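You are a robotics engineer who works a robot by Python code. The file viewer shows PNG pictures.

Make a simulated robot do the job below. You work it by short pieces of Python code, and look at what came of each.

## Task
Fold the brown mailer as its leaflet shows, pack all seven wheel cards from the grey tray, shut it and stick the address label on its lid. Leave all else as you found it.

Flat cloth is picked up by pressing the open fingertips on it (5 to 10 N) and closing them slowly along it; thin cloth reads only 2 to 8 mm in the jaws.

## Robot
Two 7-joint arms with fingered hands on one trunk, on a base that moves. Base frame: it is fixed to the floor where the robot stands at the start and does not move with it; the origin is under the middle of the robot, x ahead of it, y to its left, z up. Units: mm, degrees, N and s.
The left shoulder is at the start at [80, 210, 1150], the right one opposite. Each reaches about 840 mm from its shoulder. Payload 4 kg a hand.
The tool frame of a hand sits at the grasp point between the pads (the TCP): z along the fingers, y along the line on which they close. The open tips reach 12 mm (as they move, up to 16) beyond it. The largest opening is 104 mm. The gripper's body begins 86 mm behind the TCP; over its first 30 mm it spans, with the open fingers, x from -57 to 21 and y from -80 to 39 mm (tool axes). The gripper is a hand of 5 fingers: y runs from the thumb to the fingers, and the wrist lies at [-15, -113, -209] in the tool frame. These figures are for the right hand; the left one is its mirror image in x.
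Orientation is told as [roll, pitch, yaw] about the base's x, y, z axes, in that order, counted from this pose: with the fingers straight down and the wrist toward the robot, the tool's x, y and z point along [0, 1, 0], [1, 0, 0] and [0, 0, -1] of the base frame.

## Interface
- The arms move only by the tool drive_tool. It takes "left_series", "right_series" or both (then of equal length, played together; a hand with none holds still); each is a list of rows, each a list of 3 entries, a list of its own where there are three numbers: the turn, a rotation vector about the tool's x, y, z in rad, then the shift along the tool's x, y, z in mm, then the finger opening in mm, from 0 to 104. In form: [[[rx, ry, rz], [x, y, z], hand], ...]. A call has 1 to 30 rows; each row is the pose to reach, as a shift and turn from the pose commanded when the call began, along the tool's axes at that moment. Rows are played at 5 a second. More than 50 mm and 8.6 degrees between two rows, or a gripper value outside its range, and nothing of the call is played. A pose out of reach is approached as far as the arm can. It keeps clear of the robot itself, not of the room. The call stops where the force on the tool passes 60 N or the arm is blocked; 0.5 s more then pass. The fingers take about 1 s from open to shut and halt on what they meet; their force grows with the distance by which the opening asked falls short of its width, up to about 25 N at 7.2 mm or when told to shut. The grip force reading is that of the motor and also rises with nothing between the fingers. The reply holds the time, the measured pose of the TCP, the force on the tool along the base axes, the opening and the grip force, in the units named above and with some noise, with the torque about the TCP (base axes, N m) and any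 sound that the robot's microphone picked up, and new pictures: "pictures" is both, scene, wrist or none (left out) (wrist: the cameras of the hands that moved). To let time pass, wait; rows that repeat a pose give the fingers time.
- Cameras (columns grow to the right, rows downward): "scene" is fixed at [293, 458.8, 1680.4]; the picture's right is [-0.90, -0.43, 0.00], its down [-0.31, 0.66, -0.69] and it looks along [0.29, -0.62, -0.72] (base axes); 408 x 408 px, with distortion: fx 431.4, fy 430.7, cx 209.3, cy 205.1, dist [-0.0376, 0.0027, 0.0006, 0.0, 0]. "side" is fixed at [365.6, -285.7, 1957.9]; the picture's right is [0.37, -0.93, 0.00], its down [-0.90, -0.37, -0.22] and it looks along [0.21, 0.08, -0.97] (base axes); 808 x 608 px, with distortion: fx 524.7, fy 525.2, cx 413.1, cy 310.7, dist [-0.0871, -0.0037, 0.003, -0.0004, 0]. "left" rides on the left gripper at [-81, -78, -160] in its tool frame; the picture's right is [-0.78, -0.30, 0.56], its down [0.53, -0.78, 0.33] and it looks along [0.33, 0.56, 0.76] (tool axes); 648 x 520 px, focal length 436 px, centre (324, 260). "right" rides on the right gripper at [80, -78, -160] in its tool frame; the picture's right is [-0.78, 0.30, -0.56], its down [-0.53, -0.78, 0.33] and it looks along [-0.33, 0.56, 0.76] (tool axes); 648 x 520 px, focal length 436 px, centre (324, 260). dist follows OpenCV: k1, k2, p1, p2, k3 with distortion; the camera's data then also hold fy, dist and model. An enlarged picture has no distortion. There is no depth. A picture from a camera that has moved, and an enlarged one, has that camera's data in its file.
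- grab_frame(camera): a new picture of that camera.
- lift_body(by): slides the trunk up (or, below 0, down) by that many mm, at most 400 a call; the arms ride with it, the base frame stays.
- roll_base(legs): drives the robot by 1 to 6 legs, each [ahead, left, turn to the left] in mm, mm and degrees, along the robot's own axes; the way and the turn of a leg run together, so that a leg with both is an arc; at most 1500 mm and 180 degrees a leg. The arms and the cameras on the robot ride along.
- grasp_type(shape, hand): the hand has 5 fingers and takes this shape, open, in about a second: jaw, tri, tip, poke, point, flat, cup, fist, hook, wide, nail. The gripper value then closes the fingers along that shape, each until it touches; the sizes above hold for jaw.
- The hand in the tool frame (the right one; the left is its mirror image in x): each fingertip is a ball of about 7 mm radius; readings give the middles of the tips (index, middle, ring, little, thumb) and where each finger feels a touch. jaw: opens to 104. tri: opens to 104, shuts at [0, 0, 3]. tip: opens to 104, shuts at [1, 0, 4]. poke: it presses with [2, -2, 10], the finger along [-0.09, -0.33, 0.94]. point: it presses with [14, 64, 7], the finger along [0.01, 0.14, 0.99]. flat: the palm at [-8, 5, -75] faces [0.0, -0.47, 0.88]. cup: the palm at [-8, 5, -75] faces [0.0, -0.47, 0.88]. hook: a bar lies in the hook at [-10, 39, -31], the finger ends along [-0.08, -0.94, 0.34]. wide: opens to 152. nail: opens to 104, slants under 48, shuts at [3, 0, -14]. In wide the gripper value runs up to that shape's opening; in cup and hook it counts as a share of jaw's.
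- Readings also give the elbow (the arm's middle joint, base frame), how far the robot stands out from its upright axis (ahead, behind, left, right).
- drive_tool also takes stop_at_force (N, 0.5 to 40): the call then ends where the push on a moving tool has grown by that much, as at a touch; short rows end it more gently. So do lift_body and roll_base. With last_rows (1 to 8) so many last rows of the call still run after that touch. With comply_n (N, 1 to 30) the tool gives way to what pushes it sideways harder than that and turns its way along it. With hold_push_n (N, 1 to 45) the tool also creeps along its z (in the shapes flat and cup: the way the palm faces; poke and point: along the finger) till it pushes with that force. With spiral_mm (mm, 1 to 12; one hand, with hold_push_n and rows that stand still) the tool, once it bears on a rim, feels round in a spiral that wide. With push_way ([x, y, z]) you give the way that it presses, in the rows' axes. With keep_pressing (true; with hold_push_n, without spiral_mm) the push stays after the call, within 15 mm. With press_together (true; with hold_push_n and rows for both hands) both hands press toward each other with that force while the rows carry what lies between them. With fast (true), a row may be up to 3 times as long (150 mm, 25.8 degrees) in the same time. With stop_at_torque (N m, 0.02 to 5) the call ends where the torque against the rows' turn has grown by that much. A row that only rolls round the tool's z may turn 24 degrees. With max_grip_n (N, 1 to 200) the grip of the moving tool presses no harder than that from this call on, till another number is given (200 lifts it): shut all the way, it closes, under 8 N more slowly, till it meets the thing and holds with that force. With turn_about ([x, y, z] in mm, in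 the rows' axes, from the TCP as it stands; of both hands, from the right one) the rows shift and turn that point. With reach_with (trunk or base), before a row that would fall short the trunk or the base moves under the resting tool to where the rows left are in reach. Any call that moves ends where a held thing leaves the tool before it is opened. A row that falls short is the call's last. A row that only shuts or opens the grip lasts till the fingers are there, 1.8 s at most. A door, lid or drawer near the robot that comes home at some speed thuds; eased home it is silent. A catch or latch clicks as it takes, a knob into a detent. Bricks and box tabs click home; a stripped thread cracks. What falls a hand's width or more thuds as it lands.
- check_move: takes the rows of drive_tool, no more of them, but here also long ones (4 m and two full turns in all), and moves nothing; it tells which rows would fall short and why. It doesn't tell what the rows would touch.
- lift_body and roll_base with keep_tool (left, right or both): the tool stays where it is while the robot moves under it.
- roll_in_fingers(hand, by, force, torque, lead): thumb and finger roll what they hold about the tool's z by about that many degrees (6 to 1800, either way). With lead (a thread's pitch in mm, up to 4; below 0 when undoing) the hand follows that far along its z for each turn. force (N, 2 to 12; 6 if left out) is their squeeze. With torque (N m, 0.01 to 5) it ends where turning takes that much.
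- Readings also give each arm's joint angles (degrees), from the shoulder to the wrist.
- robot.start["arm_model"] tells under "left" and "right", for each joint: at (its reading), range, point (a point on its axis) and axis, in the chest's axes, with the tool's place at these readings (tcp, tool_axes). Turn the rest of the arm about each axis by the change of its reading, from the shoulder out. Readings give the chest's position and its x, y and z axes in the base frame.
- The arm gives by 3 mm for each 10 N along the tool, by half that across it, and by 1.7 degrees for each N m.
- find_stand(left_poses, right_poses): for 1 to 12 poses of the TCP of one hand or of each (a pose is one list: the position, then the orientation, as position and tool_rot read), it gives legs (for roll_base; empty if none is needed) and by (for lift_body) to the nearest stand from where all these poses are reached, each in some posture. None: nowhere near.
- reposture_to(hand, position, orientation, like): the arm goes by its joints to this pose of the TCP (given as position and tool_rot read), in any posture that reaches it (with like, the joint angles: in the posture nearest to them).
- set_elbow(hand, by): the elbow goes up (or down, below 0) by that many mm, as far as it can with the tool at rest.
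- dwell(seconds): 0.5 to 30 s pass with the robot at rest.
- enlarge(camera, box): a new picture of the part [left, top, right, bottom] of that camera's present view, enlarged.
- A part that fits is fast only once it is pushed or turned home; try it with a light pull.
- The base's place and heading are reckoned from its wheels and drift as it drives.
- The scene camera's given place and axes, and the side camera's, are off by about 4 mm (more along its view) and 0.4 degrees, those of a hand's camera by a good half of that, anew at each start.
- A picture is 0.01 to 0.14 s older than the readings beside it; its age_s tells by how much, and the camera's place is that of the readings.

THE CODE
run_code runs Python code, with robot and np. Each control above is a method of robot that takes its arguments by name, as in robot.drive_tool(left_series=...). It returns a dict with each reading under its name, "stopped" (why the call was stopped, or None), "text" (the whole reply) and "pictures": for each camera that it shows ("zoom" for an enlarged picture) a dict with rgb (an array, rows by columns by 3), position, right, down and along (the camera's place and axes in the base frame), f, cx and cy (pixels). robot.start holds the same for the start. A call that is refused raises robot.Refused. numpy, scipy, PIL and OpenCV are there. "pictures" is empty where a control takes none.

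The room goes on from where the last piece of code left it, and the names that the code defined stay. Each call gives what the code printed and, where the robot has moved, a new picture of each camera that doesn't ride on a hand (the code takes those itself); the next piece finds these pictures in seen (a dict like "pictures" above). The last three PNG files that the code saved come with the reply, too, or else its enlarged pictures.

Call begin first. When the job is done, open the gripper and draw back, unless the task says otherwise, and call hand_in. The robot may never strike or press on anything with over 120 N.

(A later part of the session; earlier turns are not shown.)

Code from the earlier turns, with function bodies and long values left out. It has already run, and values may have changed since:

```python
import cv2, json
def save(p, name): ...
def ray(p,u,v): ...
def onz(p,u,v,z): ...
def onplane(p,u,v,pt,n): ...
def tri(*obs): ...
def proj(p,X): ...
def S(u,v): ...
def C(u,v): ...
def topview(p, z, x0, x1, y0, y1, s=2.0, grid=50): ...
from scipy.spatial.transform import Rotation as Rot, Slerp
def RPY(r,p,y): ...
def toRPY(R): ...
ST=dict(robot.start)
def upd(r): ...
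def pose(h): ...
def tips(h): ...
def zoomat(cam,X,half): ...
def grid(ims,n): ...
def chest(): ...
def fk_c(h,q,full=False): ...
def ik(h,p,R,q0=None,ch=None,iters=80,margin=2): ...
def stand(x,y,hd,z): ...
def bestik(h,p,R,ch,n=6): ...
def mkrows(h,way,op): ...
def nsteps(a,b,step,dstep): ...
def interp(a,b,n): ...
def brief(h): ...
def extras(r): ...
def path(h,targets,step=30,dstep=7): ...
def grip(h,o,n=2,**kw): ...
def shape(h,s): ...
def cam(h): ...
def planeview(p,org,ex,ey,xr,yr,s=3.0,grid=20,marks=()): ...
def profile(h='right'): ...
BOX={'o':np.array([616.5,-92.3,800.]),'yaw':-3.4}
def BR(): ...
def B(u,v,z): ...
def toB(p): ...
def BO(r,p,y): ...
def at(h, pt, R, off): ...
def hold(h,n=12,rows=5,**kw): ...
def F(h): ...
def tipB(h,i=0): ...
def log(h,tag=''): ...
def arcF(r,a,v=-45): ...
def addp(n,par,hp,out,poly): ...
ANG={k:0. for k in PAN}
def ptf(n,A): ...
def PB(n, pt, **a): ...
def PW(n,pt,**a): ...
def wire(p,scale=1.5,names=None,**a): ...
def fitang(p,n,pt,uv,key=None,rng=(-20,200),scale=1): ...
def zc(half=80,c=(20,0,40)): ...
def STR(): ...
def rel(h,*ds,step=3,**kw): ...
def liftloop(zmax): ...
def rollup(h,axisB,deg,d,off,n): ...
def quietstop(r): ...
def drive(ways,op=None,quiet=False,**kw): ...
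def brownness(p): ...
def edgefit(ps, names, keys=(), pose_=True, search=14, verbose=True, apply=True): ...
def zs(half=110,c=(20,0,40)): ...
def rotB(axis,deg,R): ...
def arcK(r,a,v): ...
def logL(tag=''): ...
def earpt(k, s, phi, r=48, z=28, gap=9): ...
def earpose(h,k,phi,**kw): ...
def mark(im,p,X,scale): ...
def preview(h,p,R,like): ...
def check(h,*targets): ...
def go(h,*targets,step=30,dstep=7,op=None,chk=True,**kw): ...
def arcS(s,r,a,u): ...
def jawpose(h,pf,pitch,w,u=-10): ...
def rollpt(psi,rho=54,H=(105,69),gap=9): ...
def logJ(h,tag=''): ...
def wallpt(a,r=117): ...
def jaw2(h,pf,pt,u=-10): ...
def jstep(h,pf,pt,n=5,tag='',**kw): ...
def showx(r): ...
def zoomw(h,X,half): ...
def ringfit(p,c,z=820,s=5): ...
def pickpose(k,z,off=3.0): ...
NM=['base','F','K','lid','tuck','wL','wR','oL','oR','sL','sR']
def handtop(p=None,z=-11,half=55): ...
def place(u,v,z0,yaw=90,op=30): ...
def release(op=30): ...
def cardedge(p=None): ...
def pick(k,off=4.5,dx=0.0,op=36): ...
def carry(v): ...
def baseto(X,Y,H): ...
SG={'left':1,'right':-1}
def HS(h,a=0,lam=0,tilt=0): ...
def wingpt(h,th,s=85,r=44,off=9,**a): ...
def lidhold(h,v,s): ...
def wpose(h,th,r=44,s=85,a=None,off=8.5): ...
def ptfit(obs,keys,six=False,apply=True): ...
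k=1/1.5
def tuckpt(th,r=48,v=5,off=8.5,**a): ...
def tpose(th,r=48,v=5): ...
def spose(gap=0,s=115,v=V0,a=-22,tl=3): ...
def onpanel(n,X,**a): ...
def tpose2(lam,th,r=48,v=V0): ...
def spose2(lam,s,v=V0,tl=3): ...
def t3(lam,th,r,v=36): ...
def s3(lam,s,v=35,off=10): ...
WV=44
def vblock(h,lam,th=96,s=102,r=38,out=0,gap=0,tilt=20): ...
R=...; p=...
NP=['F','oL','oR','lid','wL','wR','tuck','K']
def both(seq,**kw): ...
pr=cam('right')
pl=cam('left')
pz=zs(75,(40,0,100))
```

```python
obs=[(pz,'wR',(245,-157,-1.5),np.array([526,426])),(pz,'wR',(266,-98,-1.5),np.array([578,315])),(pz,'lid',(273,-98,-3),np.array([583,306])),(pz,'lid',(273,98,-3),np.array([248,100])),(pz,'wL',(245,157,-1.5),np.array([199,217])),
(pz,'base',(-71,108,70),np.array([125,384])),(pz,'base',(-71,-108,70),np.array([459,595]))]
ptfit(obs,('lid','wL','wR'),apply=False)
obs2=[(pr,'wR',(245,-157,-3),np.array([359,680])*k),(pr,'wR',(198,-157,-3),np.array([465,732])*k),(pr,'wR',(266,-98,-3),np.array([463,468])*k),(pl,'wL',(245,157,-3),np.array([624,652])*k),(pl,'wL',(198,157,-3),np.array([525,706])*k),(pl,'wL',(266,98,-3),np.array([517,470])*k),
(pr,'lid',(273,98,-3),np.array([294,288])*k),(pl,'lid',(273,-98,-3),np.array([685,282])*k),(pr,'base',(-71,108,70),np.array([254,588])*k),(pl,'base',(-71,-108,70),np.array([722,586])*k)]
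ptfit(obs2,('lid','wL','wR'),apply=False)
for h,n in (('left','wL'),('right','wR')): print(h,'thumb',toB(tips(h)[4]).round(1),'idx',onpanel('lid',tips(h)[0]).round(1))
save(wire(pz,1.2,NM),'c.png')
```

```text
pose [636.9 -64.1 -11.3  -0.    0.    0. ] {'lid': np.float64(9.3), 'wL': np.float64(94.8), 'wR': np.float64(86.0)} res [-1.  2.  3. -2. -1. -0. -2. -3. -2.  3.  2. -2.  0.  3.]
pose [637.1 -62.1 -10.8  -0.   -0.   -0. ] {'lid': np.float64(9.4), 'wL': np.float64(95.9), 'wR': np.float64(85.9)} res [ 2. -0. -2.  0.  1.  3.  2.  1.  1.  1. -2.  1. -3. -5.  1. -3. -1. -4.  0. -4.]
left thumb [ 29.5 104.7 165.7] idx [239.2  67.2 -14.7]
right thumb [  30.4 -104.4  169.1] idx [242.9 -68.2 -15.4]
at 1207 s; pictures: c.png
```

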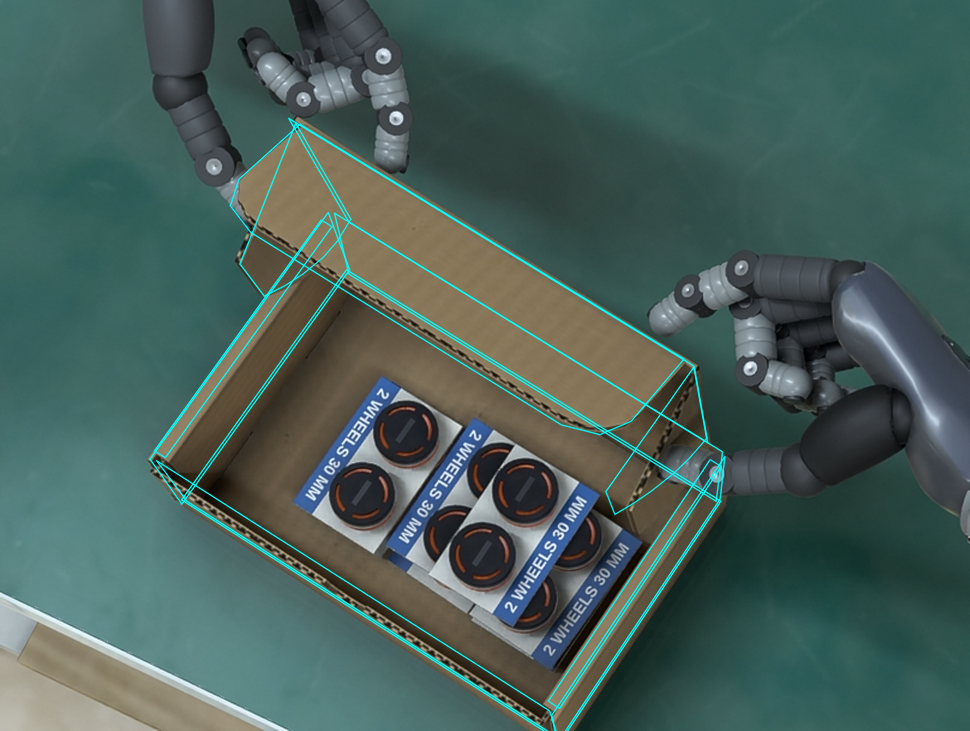

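```python
OUT={'left':-0.8,'right':-6.5}
def both(seq,**kw):
    r=drive({h:[vblock(h,**{**s,'out':s.get('out',0)+OUT[h]}) for s in seq] for h in ('left','right')},quiet=True,**kw)
    for h in ('left','right'): print(brief(h))
    return r
ANG['lid']=9.3
both([dict(lam=9,out=3,gap=4),dict(lam=9,gap=3),dict(lam=9.5,gap=1.5),dict(lam=11,gap=1,s=101.5),dict(lam=13,gap=.5,s=101),dict(lam=15,s=100.5),dict(lam=17,s=100),dict(lam=17,s=100)])
ANG['lid']=17
pr=cam('right');pl=cam('left');pz=zs(75,(30,0,100))
save(wire(pr,1.5,NM),'a.png');save(wire(pl,1.5,NM),'b.png');save(wire(pz,1.2,NM),'c.png')
```

```text
left: p[688.6  17.8 965.8] rpy[-61.5 -11.1 -47.9] F[0.3 1.3 1.5] T[0.02, -0.01, -0.03] w43.6 g0.0 {'left_touch': [None, None, None, None, [-2.6, -24.5, 8.3]]}
right: p[ 657.8 -151.   966.6] rpy[ 62.  -11.1  26.5] F[-0.5 -1.4  1.7] T[-0.03, 0.05, 0.02] w44.1 g0.2 {'right_touch': [None, None, None, None, [0.9, -25.2, 7.9]]}
at 1209 s; pictures: scene, side, a.png, b.png, c.png
```

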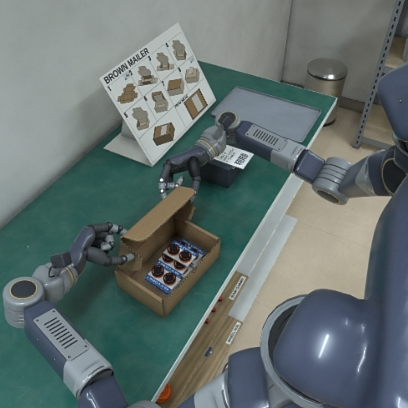

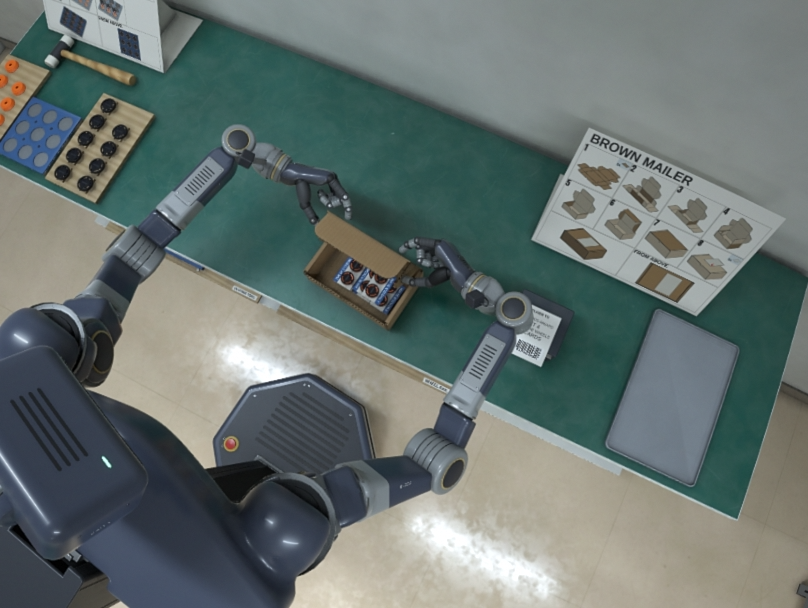

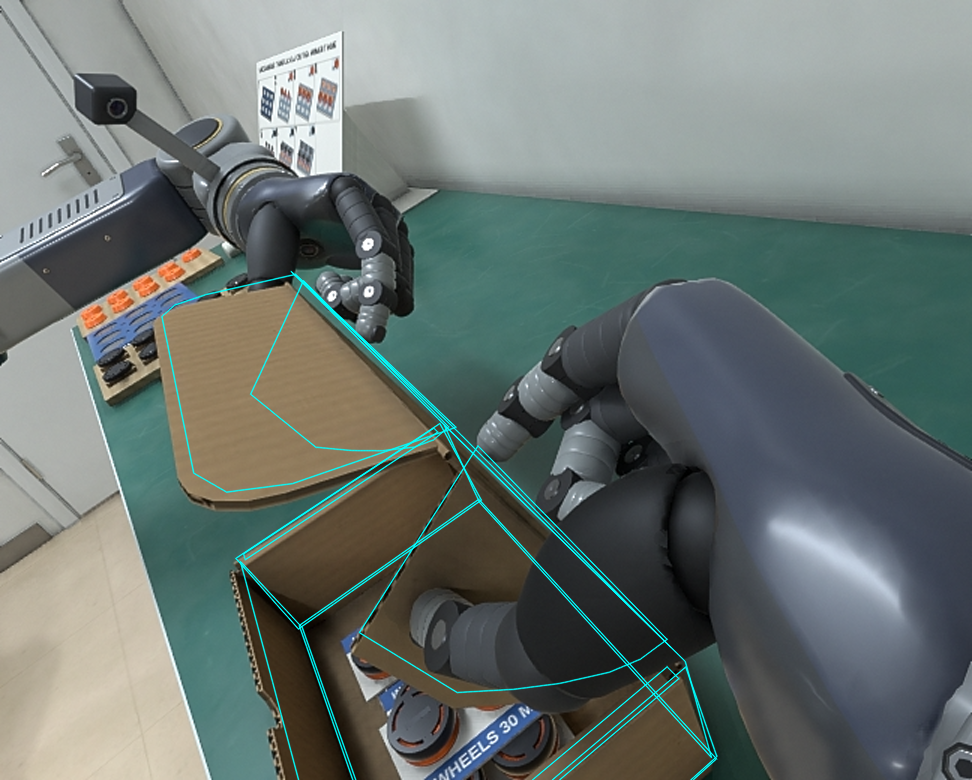

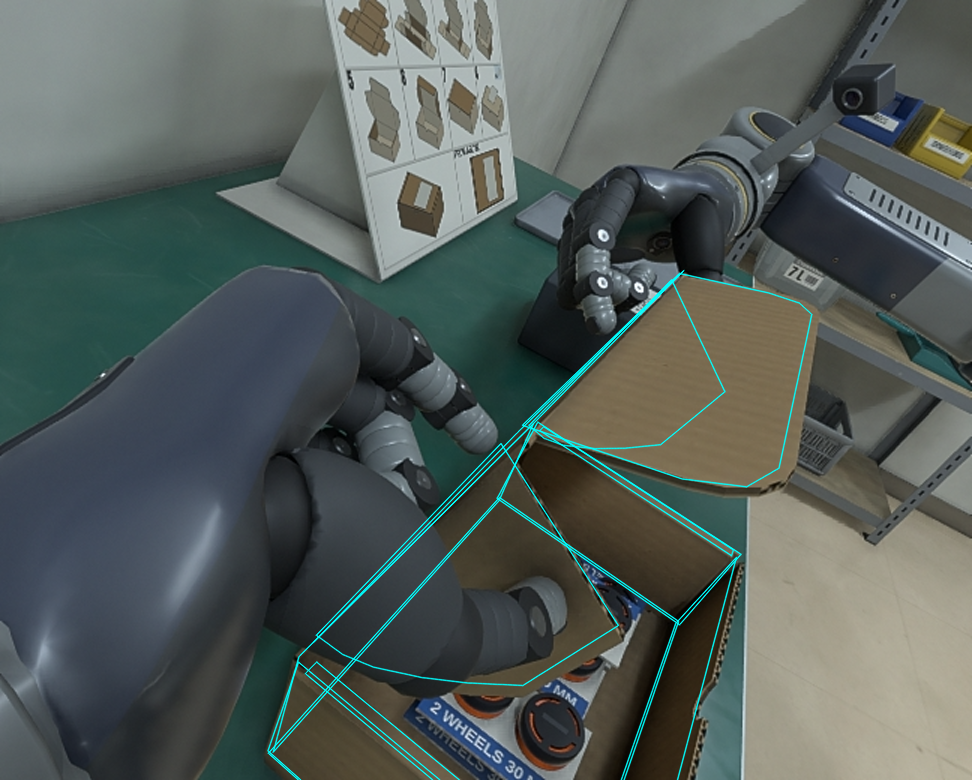

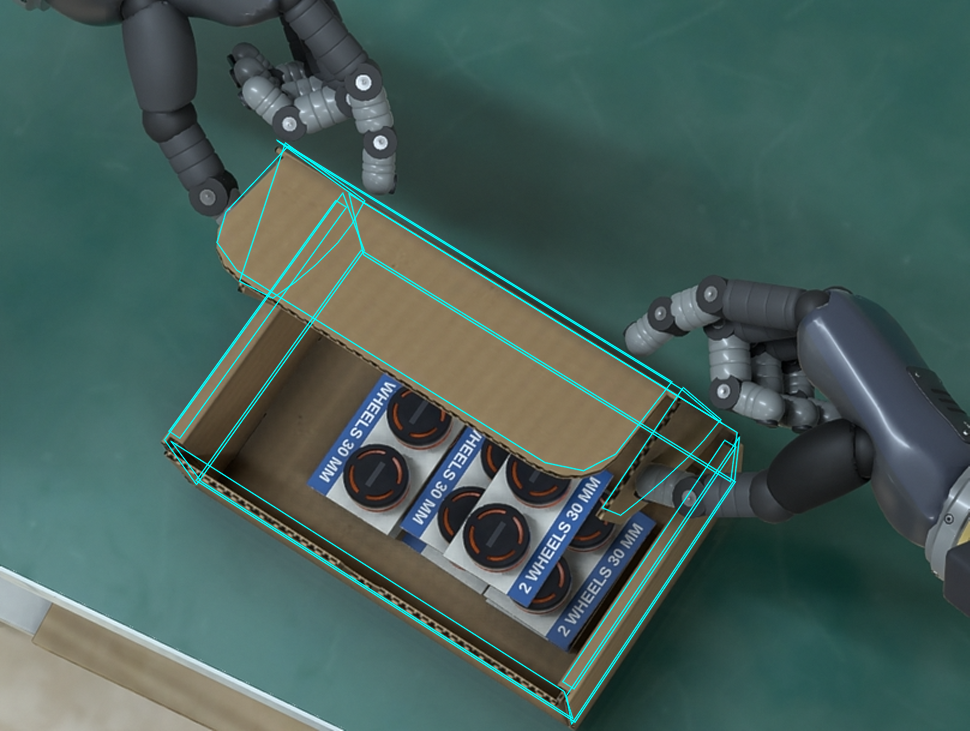

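```python
both([dict(lam=l,s=100) for l in (19,21,23,25,27,27)])
both([dict(lam=l,s=100) for l in (29,31,33.5,36,36)])
ANG['lid']=38
pr=cam('right');pl=cam('left');pz=zs(75,(10,0,90));pc=zoomat('scene',B(10,60,90),45)
save(grid([pr['rgb'],pl['rgb']],2),'a.png');save(cv2.resize(pc['rgb'],None,fx=2,fy=2,interpolation=cv2.INTER_CUBIC),'b.png');save(wire(pz,1.2,NM),'c.png')
```

```text
left: p[673.9  19.4 956. ] rpy[-55.1 -19.6 -49.9] F[-0.1  1.   0.6] T[-0.01, 0.02, -0.03] w44.7 g0.0 {'left_touch': [None, None, None, None, [-1.4, -26.6, 8.5]]}
right: p[ 641.  -145.1  958. ] rpy[ 55.4 -19.1  27.9] F[ 0.3 -0.9  0.9] T[-0.04, 0.01, 0.02] w44.7 g0.0 {'right_touch': [[1.9, 25.4, 6.4], None, None, None, [2.4, -25.5, 8.0]]}
left: p[659.3  23.2 949.7] rpy[-49.  -25.7 -51.8] F[0.2 0.6 1.7] T[-0.01, 0.02, 0.01] w45.3 g0.0 {'left_touch': [[-2.1, 24.6, 7.4], None, None, None, [-2.1, -26.5, 6.6]]}
right: p[ 630.  -145.3  947.2] rpy[ 48.7 -26.   30.5] F[ 0.4 -0.7  1.3] T[0.0, 0.04, 0.0] w43.9 g0.1 {'right_touch': [[1.6, 23.2, 7.3], None, None, None, [2.3, -26.0, 7.8]]}
at 1213 s; pictures: scene, side, a.png, b.png, c.png
```

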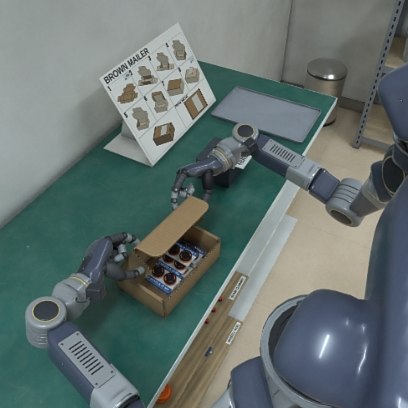

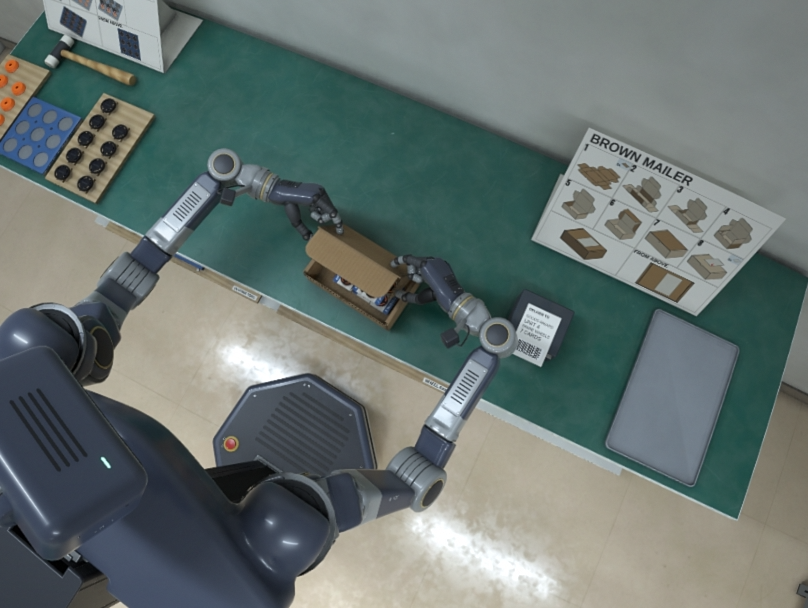

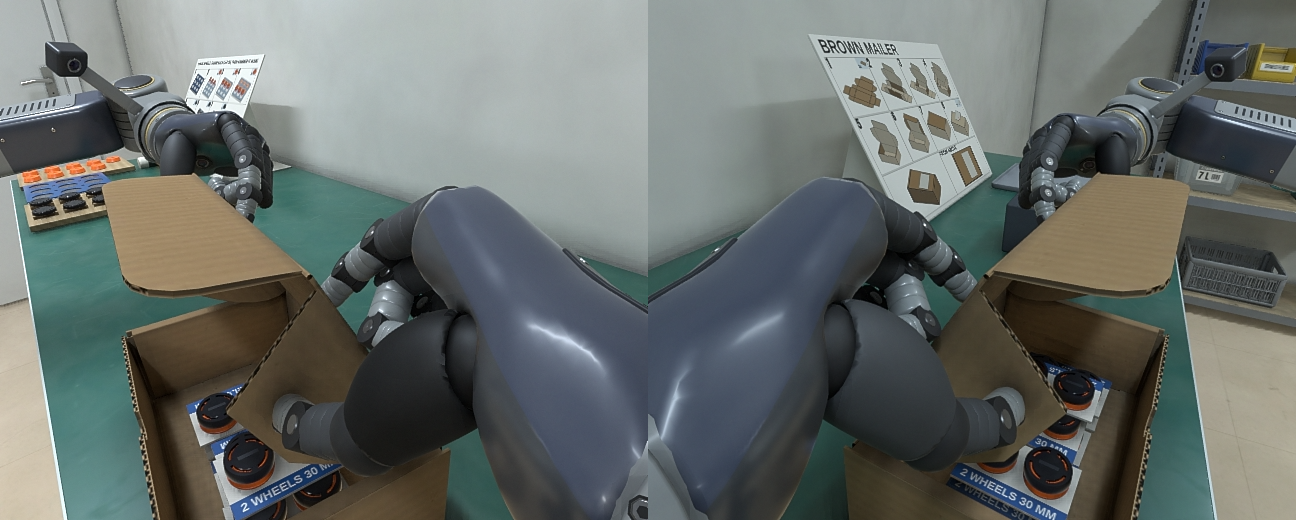

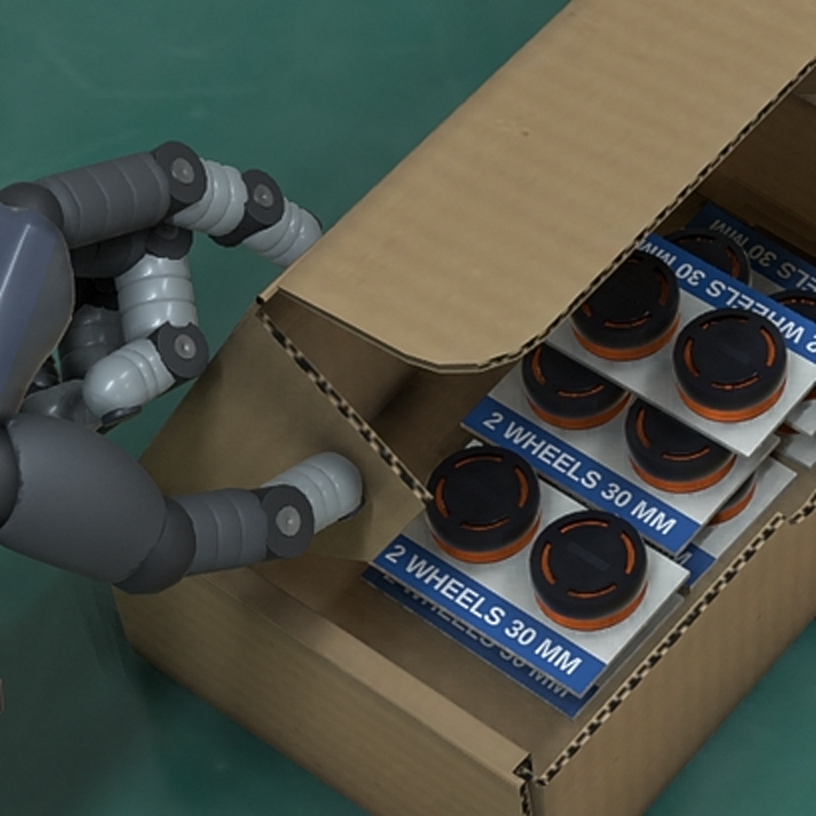

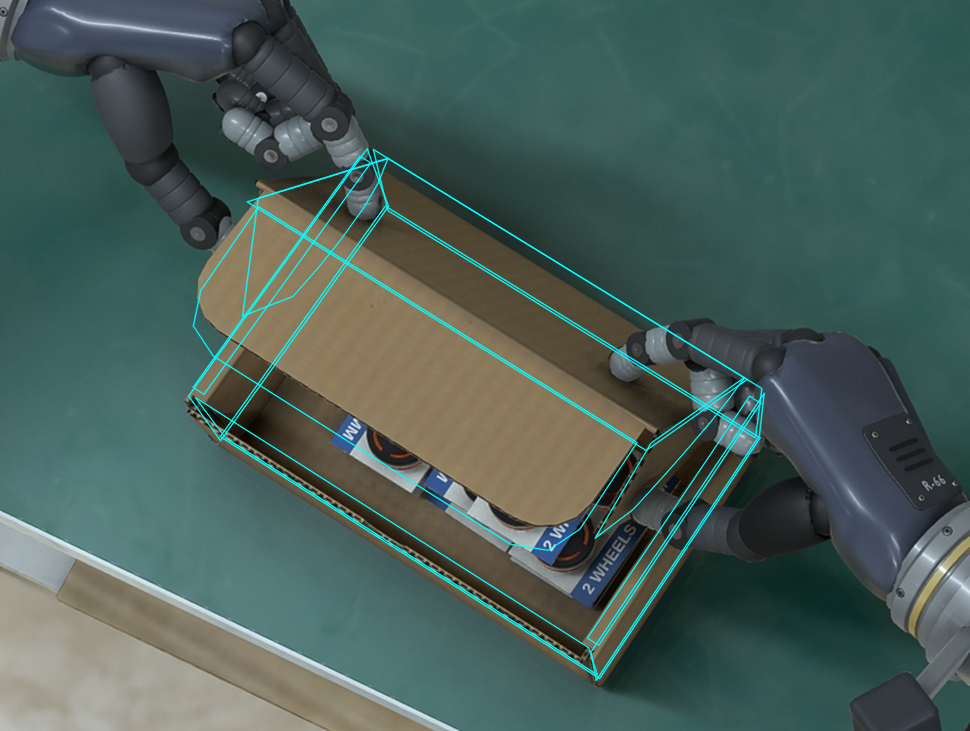

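```python
both([dict(lam=l,s=101) for l in (39,42,45,48,48)])
both([dict(lam=l,s=102,out=o) for l,o in ((51,.3),(54,.6),(57,1),(60,1.5),(60,1.5))])
pr=cam('right');pl=cam('left');pz=zs(75,(0,0,80));pc=zoomat('scene',B(0,30,80),50)
ANG['K']=90;ANG['lid']=56;ANG['wL']=ANG['wR']=93
save(grid([pr['rgb'],pl['rgb']],2),'a.png');save(cv2.resize(pc['rgb'],None,fx=2,fy=2,interpolation=cv2.INTER_CUBIC),'b.png');save(wire(pz,1.2,NM),'c.png')
```

```text
left: p[646.8  24.3 934.6] rpy[-39.2 -34.8 -57. ] F[0.9 0.6 0.4] T[-0.01, 0.03, 0.0] w44.7 g0.0 {'left_touch': [[-2.8, 24.0, 7.1], None, None, None, [-2.1, -24.7, 6.8]]}
right: p[ 614.2 -143.1  933.8] rpy[ 39.2 -34.9  35.6] F[-0.2 -1.8  1.1] T[-0.02, 0.02, 0.01] w45.2 g2.4 {'right_touch': [[2.6, 24.1, 5.8], None, None, None, [2.0, -25.1, 6.6]]}
left: p[632.9  28.6 914.5] rpy[-27.9 -42.5 -64.2] F[0.5 0.8 1. ] T[-0.02, 0.01, -0.03] w43.5 g0.0 {'left_touch': [[-1.2, 23.9, 6.9], None, None, None, [-2.0, -25.2, 8.3]]}
right: p[ 600.7 -140.5  915.4] rpy[ 27.9 -42.4  42.5] F[ 0.2 -0.4  1. ] T[-0.04, -0.01, 0.01] w44.1 g0.3 {'right_touch': [[2.8, 24.5, 7.3], None, None, None, [2.2, -24.7, 6.7]]}
at 1216 s; pictures: scene, side, a.png, b.png, c.png
```

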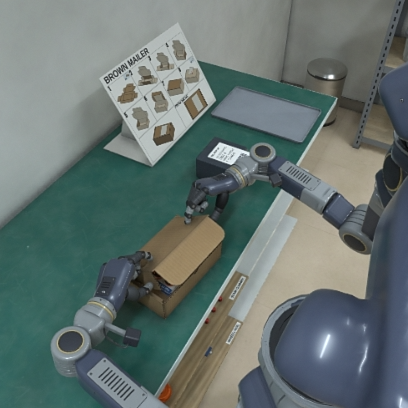

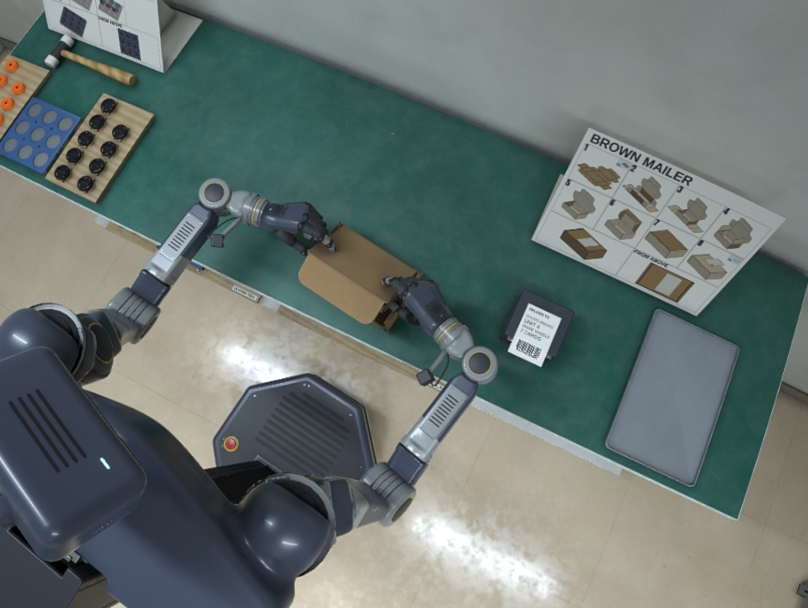

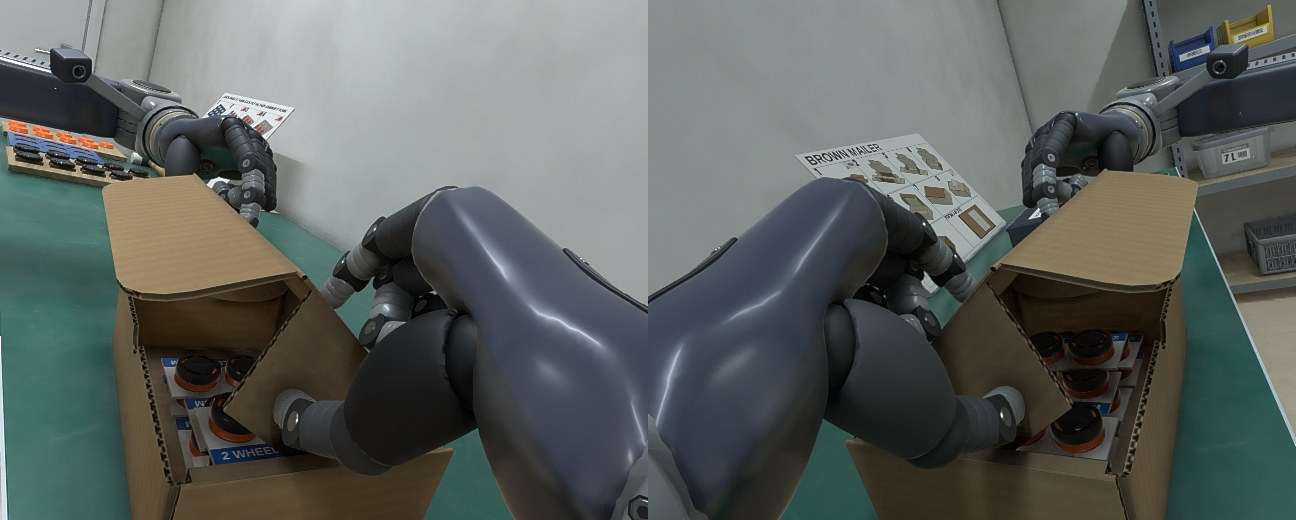

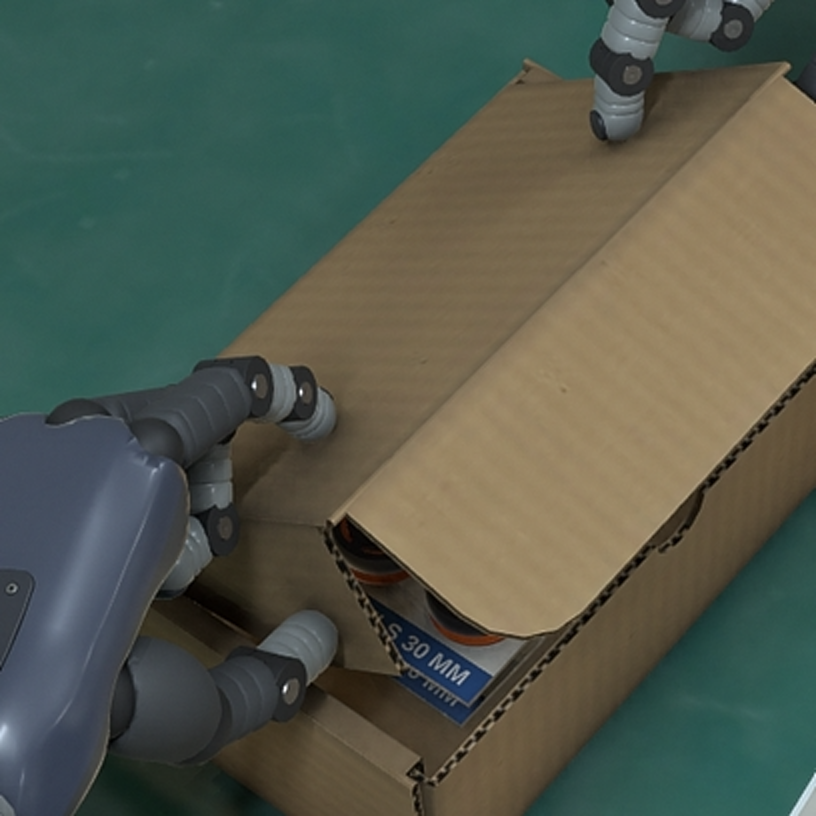

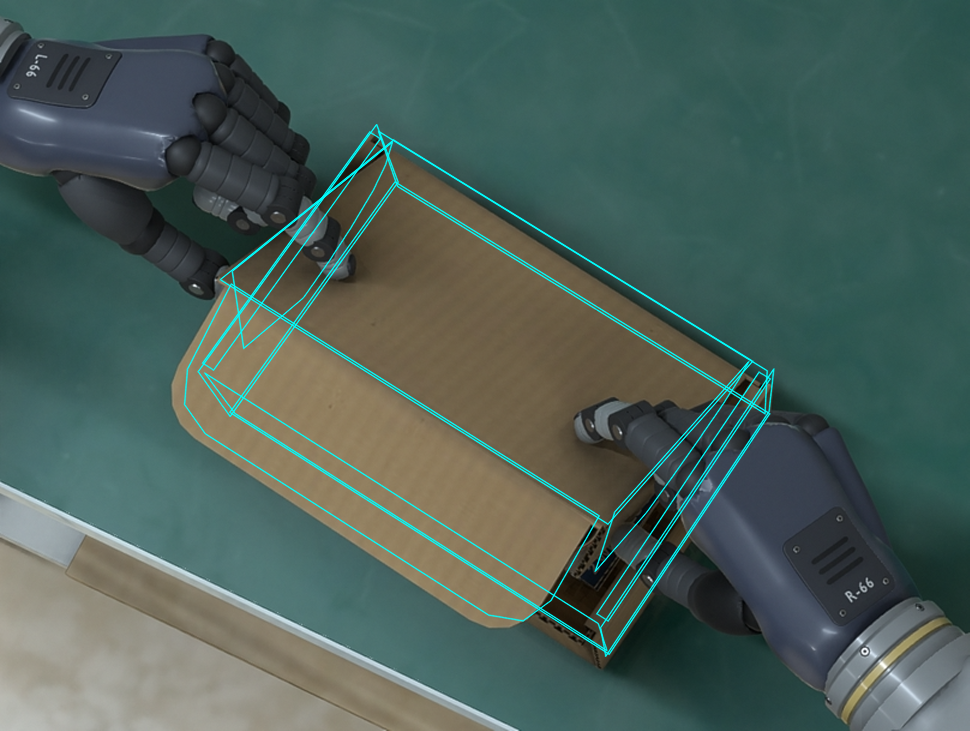

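```python
ANG['K']=87
both([dict(lam=60,s=102,out=o) for o in (4,8,12,17)])
both([dict(lam=60,s=102,out=19,gap=g) for g in (2,4,7,10,14,18,18)])
both([dict(lam=60,s=102,out=o,gap=g) for o,g in ((22,24),(28,32),(45,40),(70,45),(70,45))])
ANG['K']=90;ANG['wL']=ANG['wR']=90;ANG['lid']=52
pr=cam('right');pl=cam('left');pz=zs(75,(0,0,80));pc=zoomat('scene',B(0,30,80),50)
edgefit([pr,pl,pz],NP,keys=('lid','tuck'),search=14)
save(wire(pr,1.5,NM),'a.png');save(wire(pl,1.5,NM),'b.png');save(wire(pz,1.2,NM),'c.png')
```

```text
STOP: stopped in row 4 (right hand): the held thing left the tool; the commanded pose is now the measured one
left: p[637.7  42.1 916. ] rpy[-27.2 -42.4 -64.5] F[0.7 0.3 0.3] T[0.01, -0.01, 0.0] w42.6 g0.0 {'left_touch': [[-1.7, 23.1, 8.1], None, None, None, None]}
right: p[ 599.2 -150.9  916.7] rpy[ 27.1 -42.4  42.8] F[ 0.5 -1.   1.4] T[0.01, 0.01, 0.0] w42.7 g0.1 {'right_touch': [[0.7, 25.1, 8.4], None, None, None, None]}
left: p[646.7  44.2 931.3] rpy[-27.2 -42.4 -64.6] F[-0.5 -0.2  0. ] T[0.01, 0.01, 0.0] w45.1 g0.1 
right: p[ 606.7 -159.9  929.5] rpy[ 27.9 -42.5  42.5] F[0.1 0.3 0.2] T[0.02, -0.02, -0.01] w44.7 g0.0 
left: p[668.8  91.1 952.3] rpy[-28.  -42.5 -64. ] F[-0.1  0.   0.6] T[-0.01, -0.01, 0.02] w45.1 g0.0 
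right: p[ 613.1 -213.4  953.3] rpy[ 27.3 -42.2  42.8] F[-1.5  1.1 -0.6] T[0.0, 0.0, -0.02] w44.7 g0.0 
fit 199 pts rms 2.19 [629.2 -64.2 803. ] -10.79 {'lid': np.float64(47.9), 'tuck': np.float64(68.8)}
at 1220 s; pictures: scene, side, a.png, b.png, c.png
```

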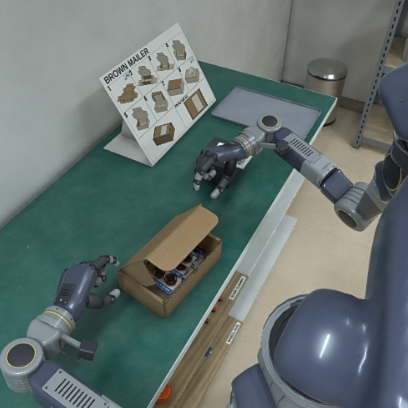

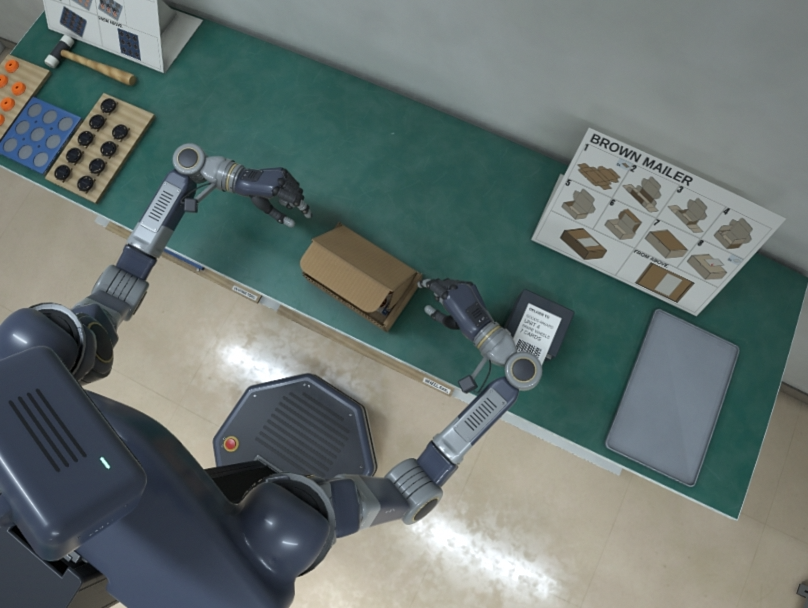

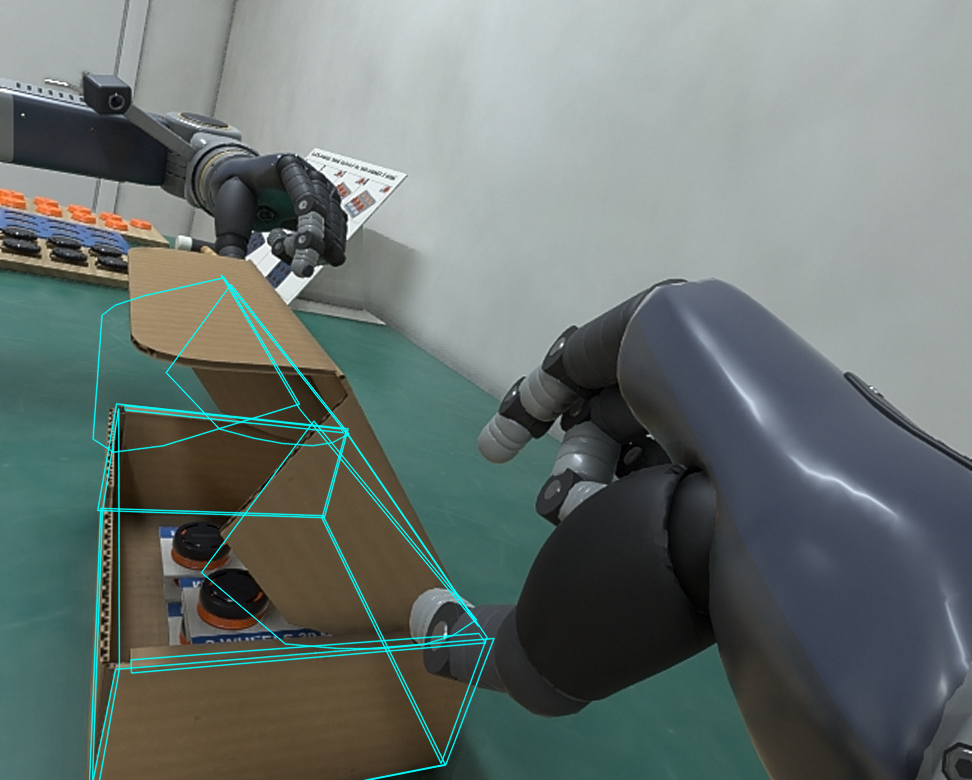

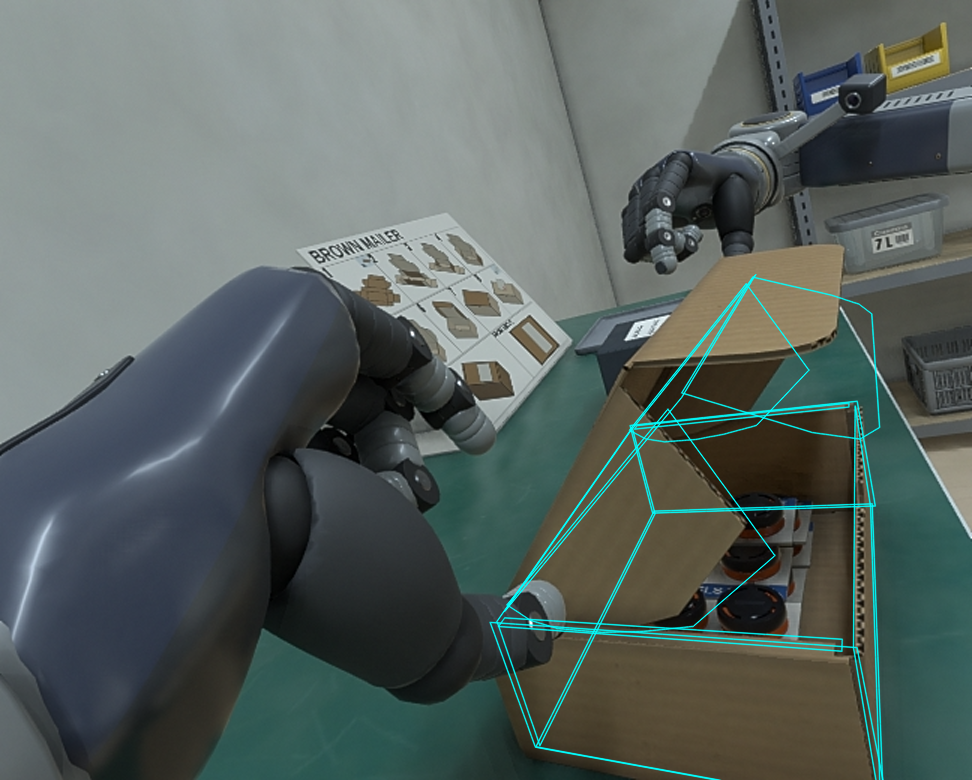

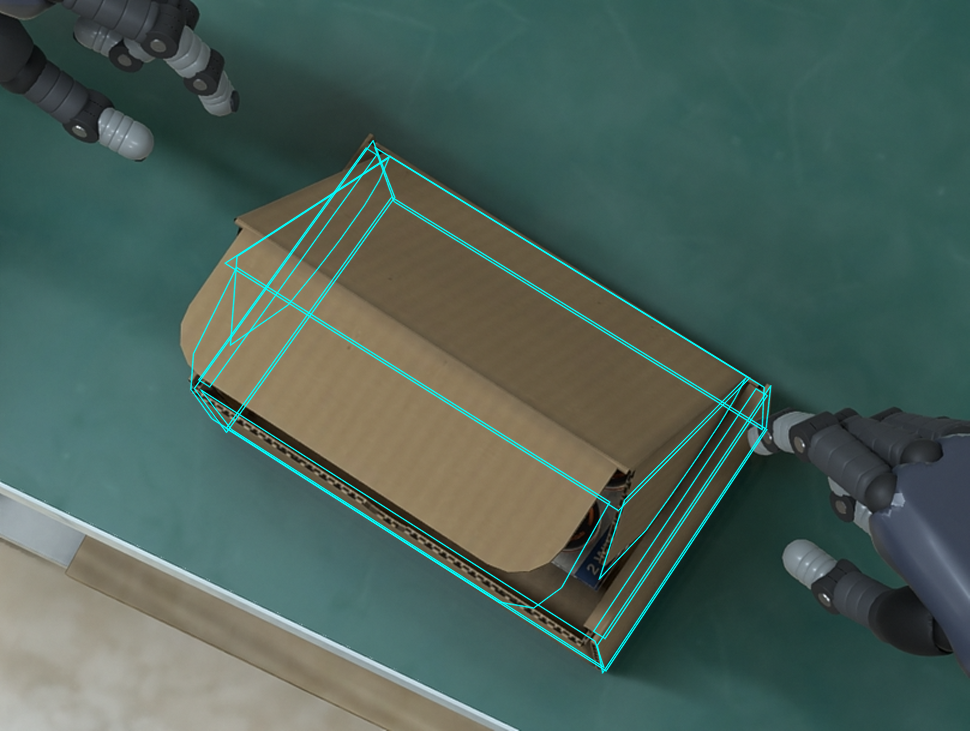

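```python
obs=[(pr,'wR',(245,-157,-3),np.array([220,532])*k),(pr,'lid',(273,-98,-3),np.array([345,378])*k),(pl,'wL',(245,157,-3),np.array([745,522])*k),(pl,'lid',(273,98,-3),np.array([627,366])*k),
(pr,'base',(-71,108,70),np.array([112,407])*k),(pl,'base',(-71,-108,70),np.array([860,405])*k),(pr,'base',(-71,-108,70),np.array([104,667])*k),(pl,'base',(-71,108,70),np.array([862,657])*k),(pr,'tuck',(329,-87,-3),np.array([140,348])*k),(pl,'tuck',(329,87,-3),np.array([828,340])*k),
(pz,'lid',(273,98,-3),np.array([235,221])/1.2),(pz,'lid',(273,-98,-3),np.array([632,472])/1.2),(pz,'K',(138,106,-3),np.array([372,135])/1.2)]
ptfit(obs,('K','lid','tuck','wL','wR'))
WT=47
def tblock(lam,th,r=42,v=0,gap=0,igap=0,tilt=0):
    Rl,tl=ptf('lid',{**ANG,'lid':lam})
    q=Rl.T@(toB(tuckpt(th,r,v,8.0+gap,lid=lam))-tl);D=WT+15.5;zi=-10-igap-gap;dn=q[2]-zi
    idx=np.array([q[0]-np.sqrt(D*D-dn*dn),v,zi]);y=(idx-q)/D;x=np.array([0,1.,0]);z=np.cross(x,y)
    Rw=BR()@Rl@np.c_[x,y,z]@Rot.from_rotvec([0,np.radians(tilt),0]).as_matrix()
    return (B(*(Rl@q+tl))-Rw@np.array([0,-(WT/2+8.5),3]),Rw)
for l,t in ((38,59),(48,90),(62,104),(68,100)):
    p,R=tblock(l,t);print(l,t,toB(p).round(),toRPY(R),'tip',PB('tuck',[335,0,-3],lid=l,tuck=t).round(1),ik('right',p,R)[0].round())
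print(check('right',(B(-60,-150,260),BO(0,0,20)),tblock(38,59,gap=30),*[tblock(l,t) for l,t in ((38,59),(48,90),(62,104),(68,100))]))
for yw in (-90,-75,-60):
    print(yw,check('left',(B(100,100,170),BO(0,0,yw)),(B(100,0,48),BO(0,0,yw)),(B(84,0,48),BO(0,0,yw)))[:150])
```

```text
pose [627.7 -61.6 -11.1  -0.    0.   -0. ] {'K': np.float64(88.1), 'lid': np.float64(43.4), 'tuck': np.float64(53.4), 'wL': np.float64(94.3), 'wR': np.float64(93.8)} res [-0.  0. -0. -2.  4.  1.  2.  2.  1. -5.  1. -4.  0. -5. -0. -6.  5. -1. -4.  2. -1.  1. -2.  1.  3.  3.]
38 59 [-18.   0. 177.] [ -0.   13.4 -11.1] tip [-69.6   0.  173.1] [   8.   58.  -54.   96.   31. -113.   56.]
48 90 [-30.   0. 146.] [  0.  -10.8 -11.1] tip [-69.9   0.  117.9] [   8.   32.  -58.  113.  -11. -100.   50.]
62 104 [-37.  -0. 114.] [  0.  -26.1 -11.1] tip [-64.1   0.   75.7] [ 62. -46. -78. 114. -51. -35.   7.]
68 100 [-44.   0. 103.] [ -0.  -32.1 -11.1] tip [-68.5   0.   62.5] [ 63. -63. -62. 113. -21. -10. -34.]
every row is in reach
-90 every row is in reach
-75 every row is in reach
-60 every row is in reach
at 1220 s; pictures: scene, side
```

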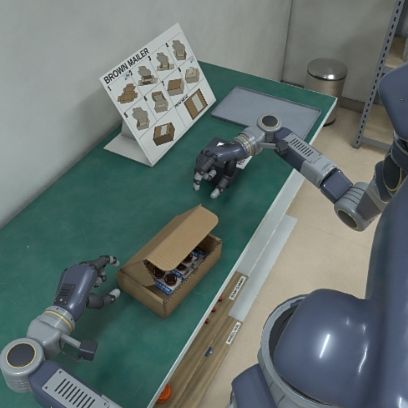

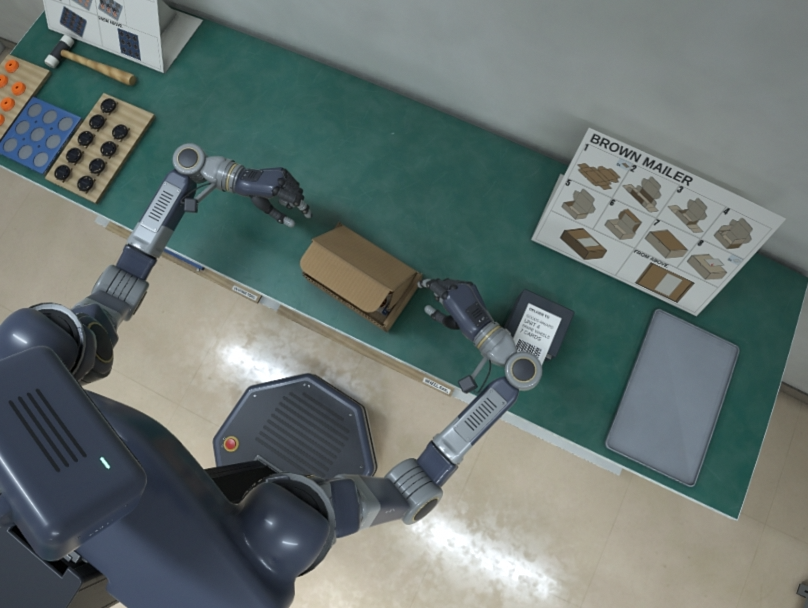

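```python
for h in ('left','right'):
    p,R=pose(h);go(h,(p+BR()@[10,SG[h]*40,90],R),step=30,quiet=True)
r=upd(robot.roll_base(legs=[[-45,0,0]]));print(ST['robot x, y, heading'])
RB=BO(0,0,-80)
wl=[(B(70,190,240),RB),(B(112,0,170),RB),(B(105,-3,48),RB)]
print(check('left',*wl))
wr=[(B(-60,-150,270),BO(0,5,15)),tblock(42,56,v=-8,gap=35)]
print(check('right',*wr,*[tblock(l,t,v=-8) for l,t in ((42,59),(48,90),(62,104),(68,100))]))
go('left',*wl,step=30,dstep=8,op=4,quiet=True)
go('right',*wr,step=30,dstep=8,op=WT,quiet=True)
upd(robot.dwell(seconds=.5));print(ST['left_joint angles'],ST['right_joint angles'])
pr=cam('right');pl=cam('left');pz=zs(85,(0,0,80));pc=zoomat('scene',B(0,30,80),55)
save(wire(pr,1.5,NM),'a.png');save(wire(pl,1.5,NM),'b.png');save(wire(pc,2,NM),'c.png')
```

```text
[108.0, 45.0, -10.1]
every row is in reach
every row is in reach
[-2.4, 70.8, -62.2, 21.1, 92.5, -65.6, -70.8] [18.4, 71.6, -75.5, 108.2, 27.3, -100.0, 73.4]
at 1234 s; pictures: scene, side, a.png, b.png, c.png
```

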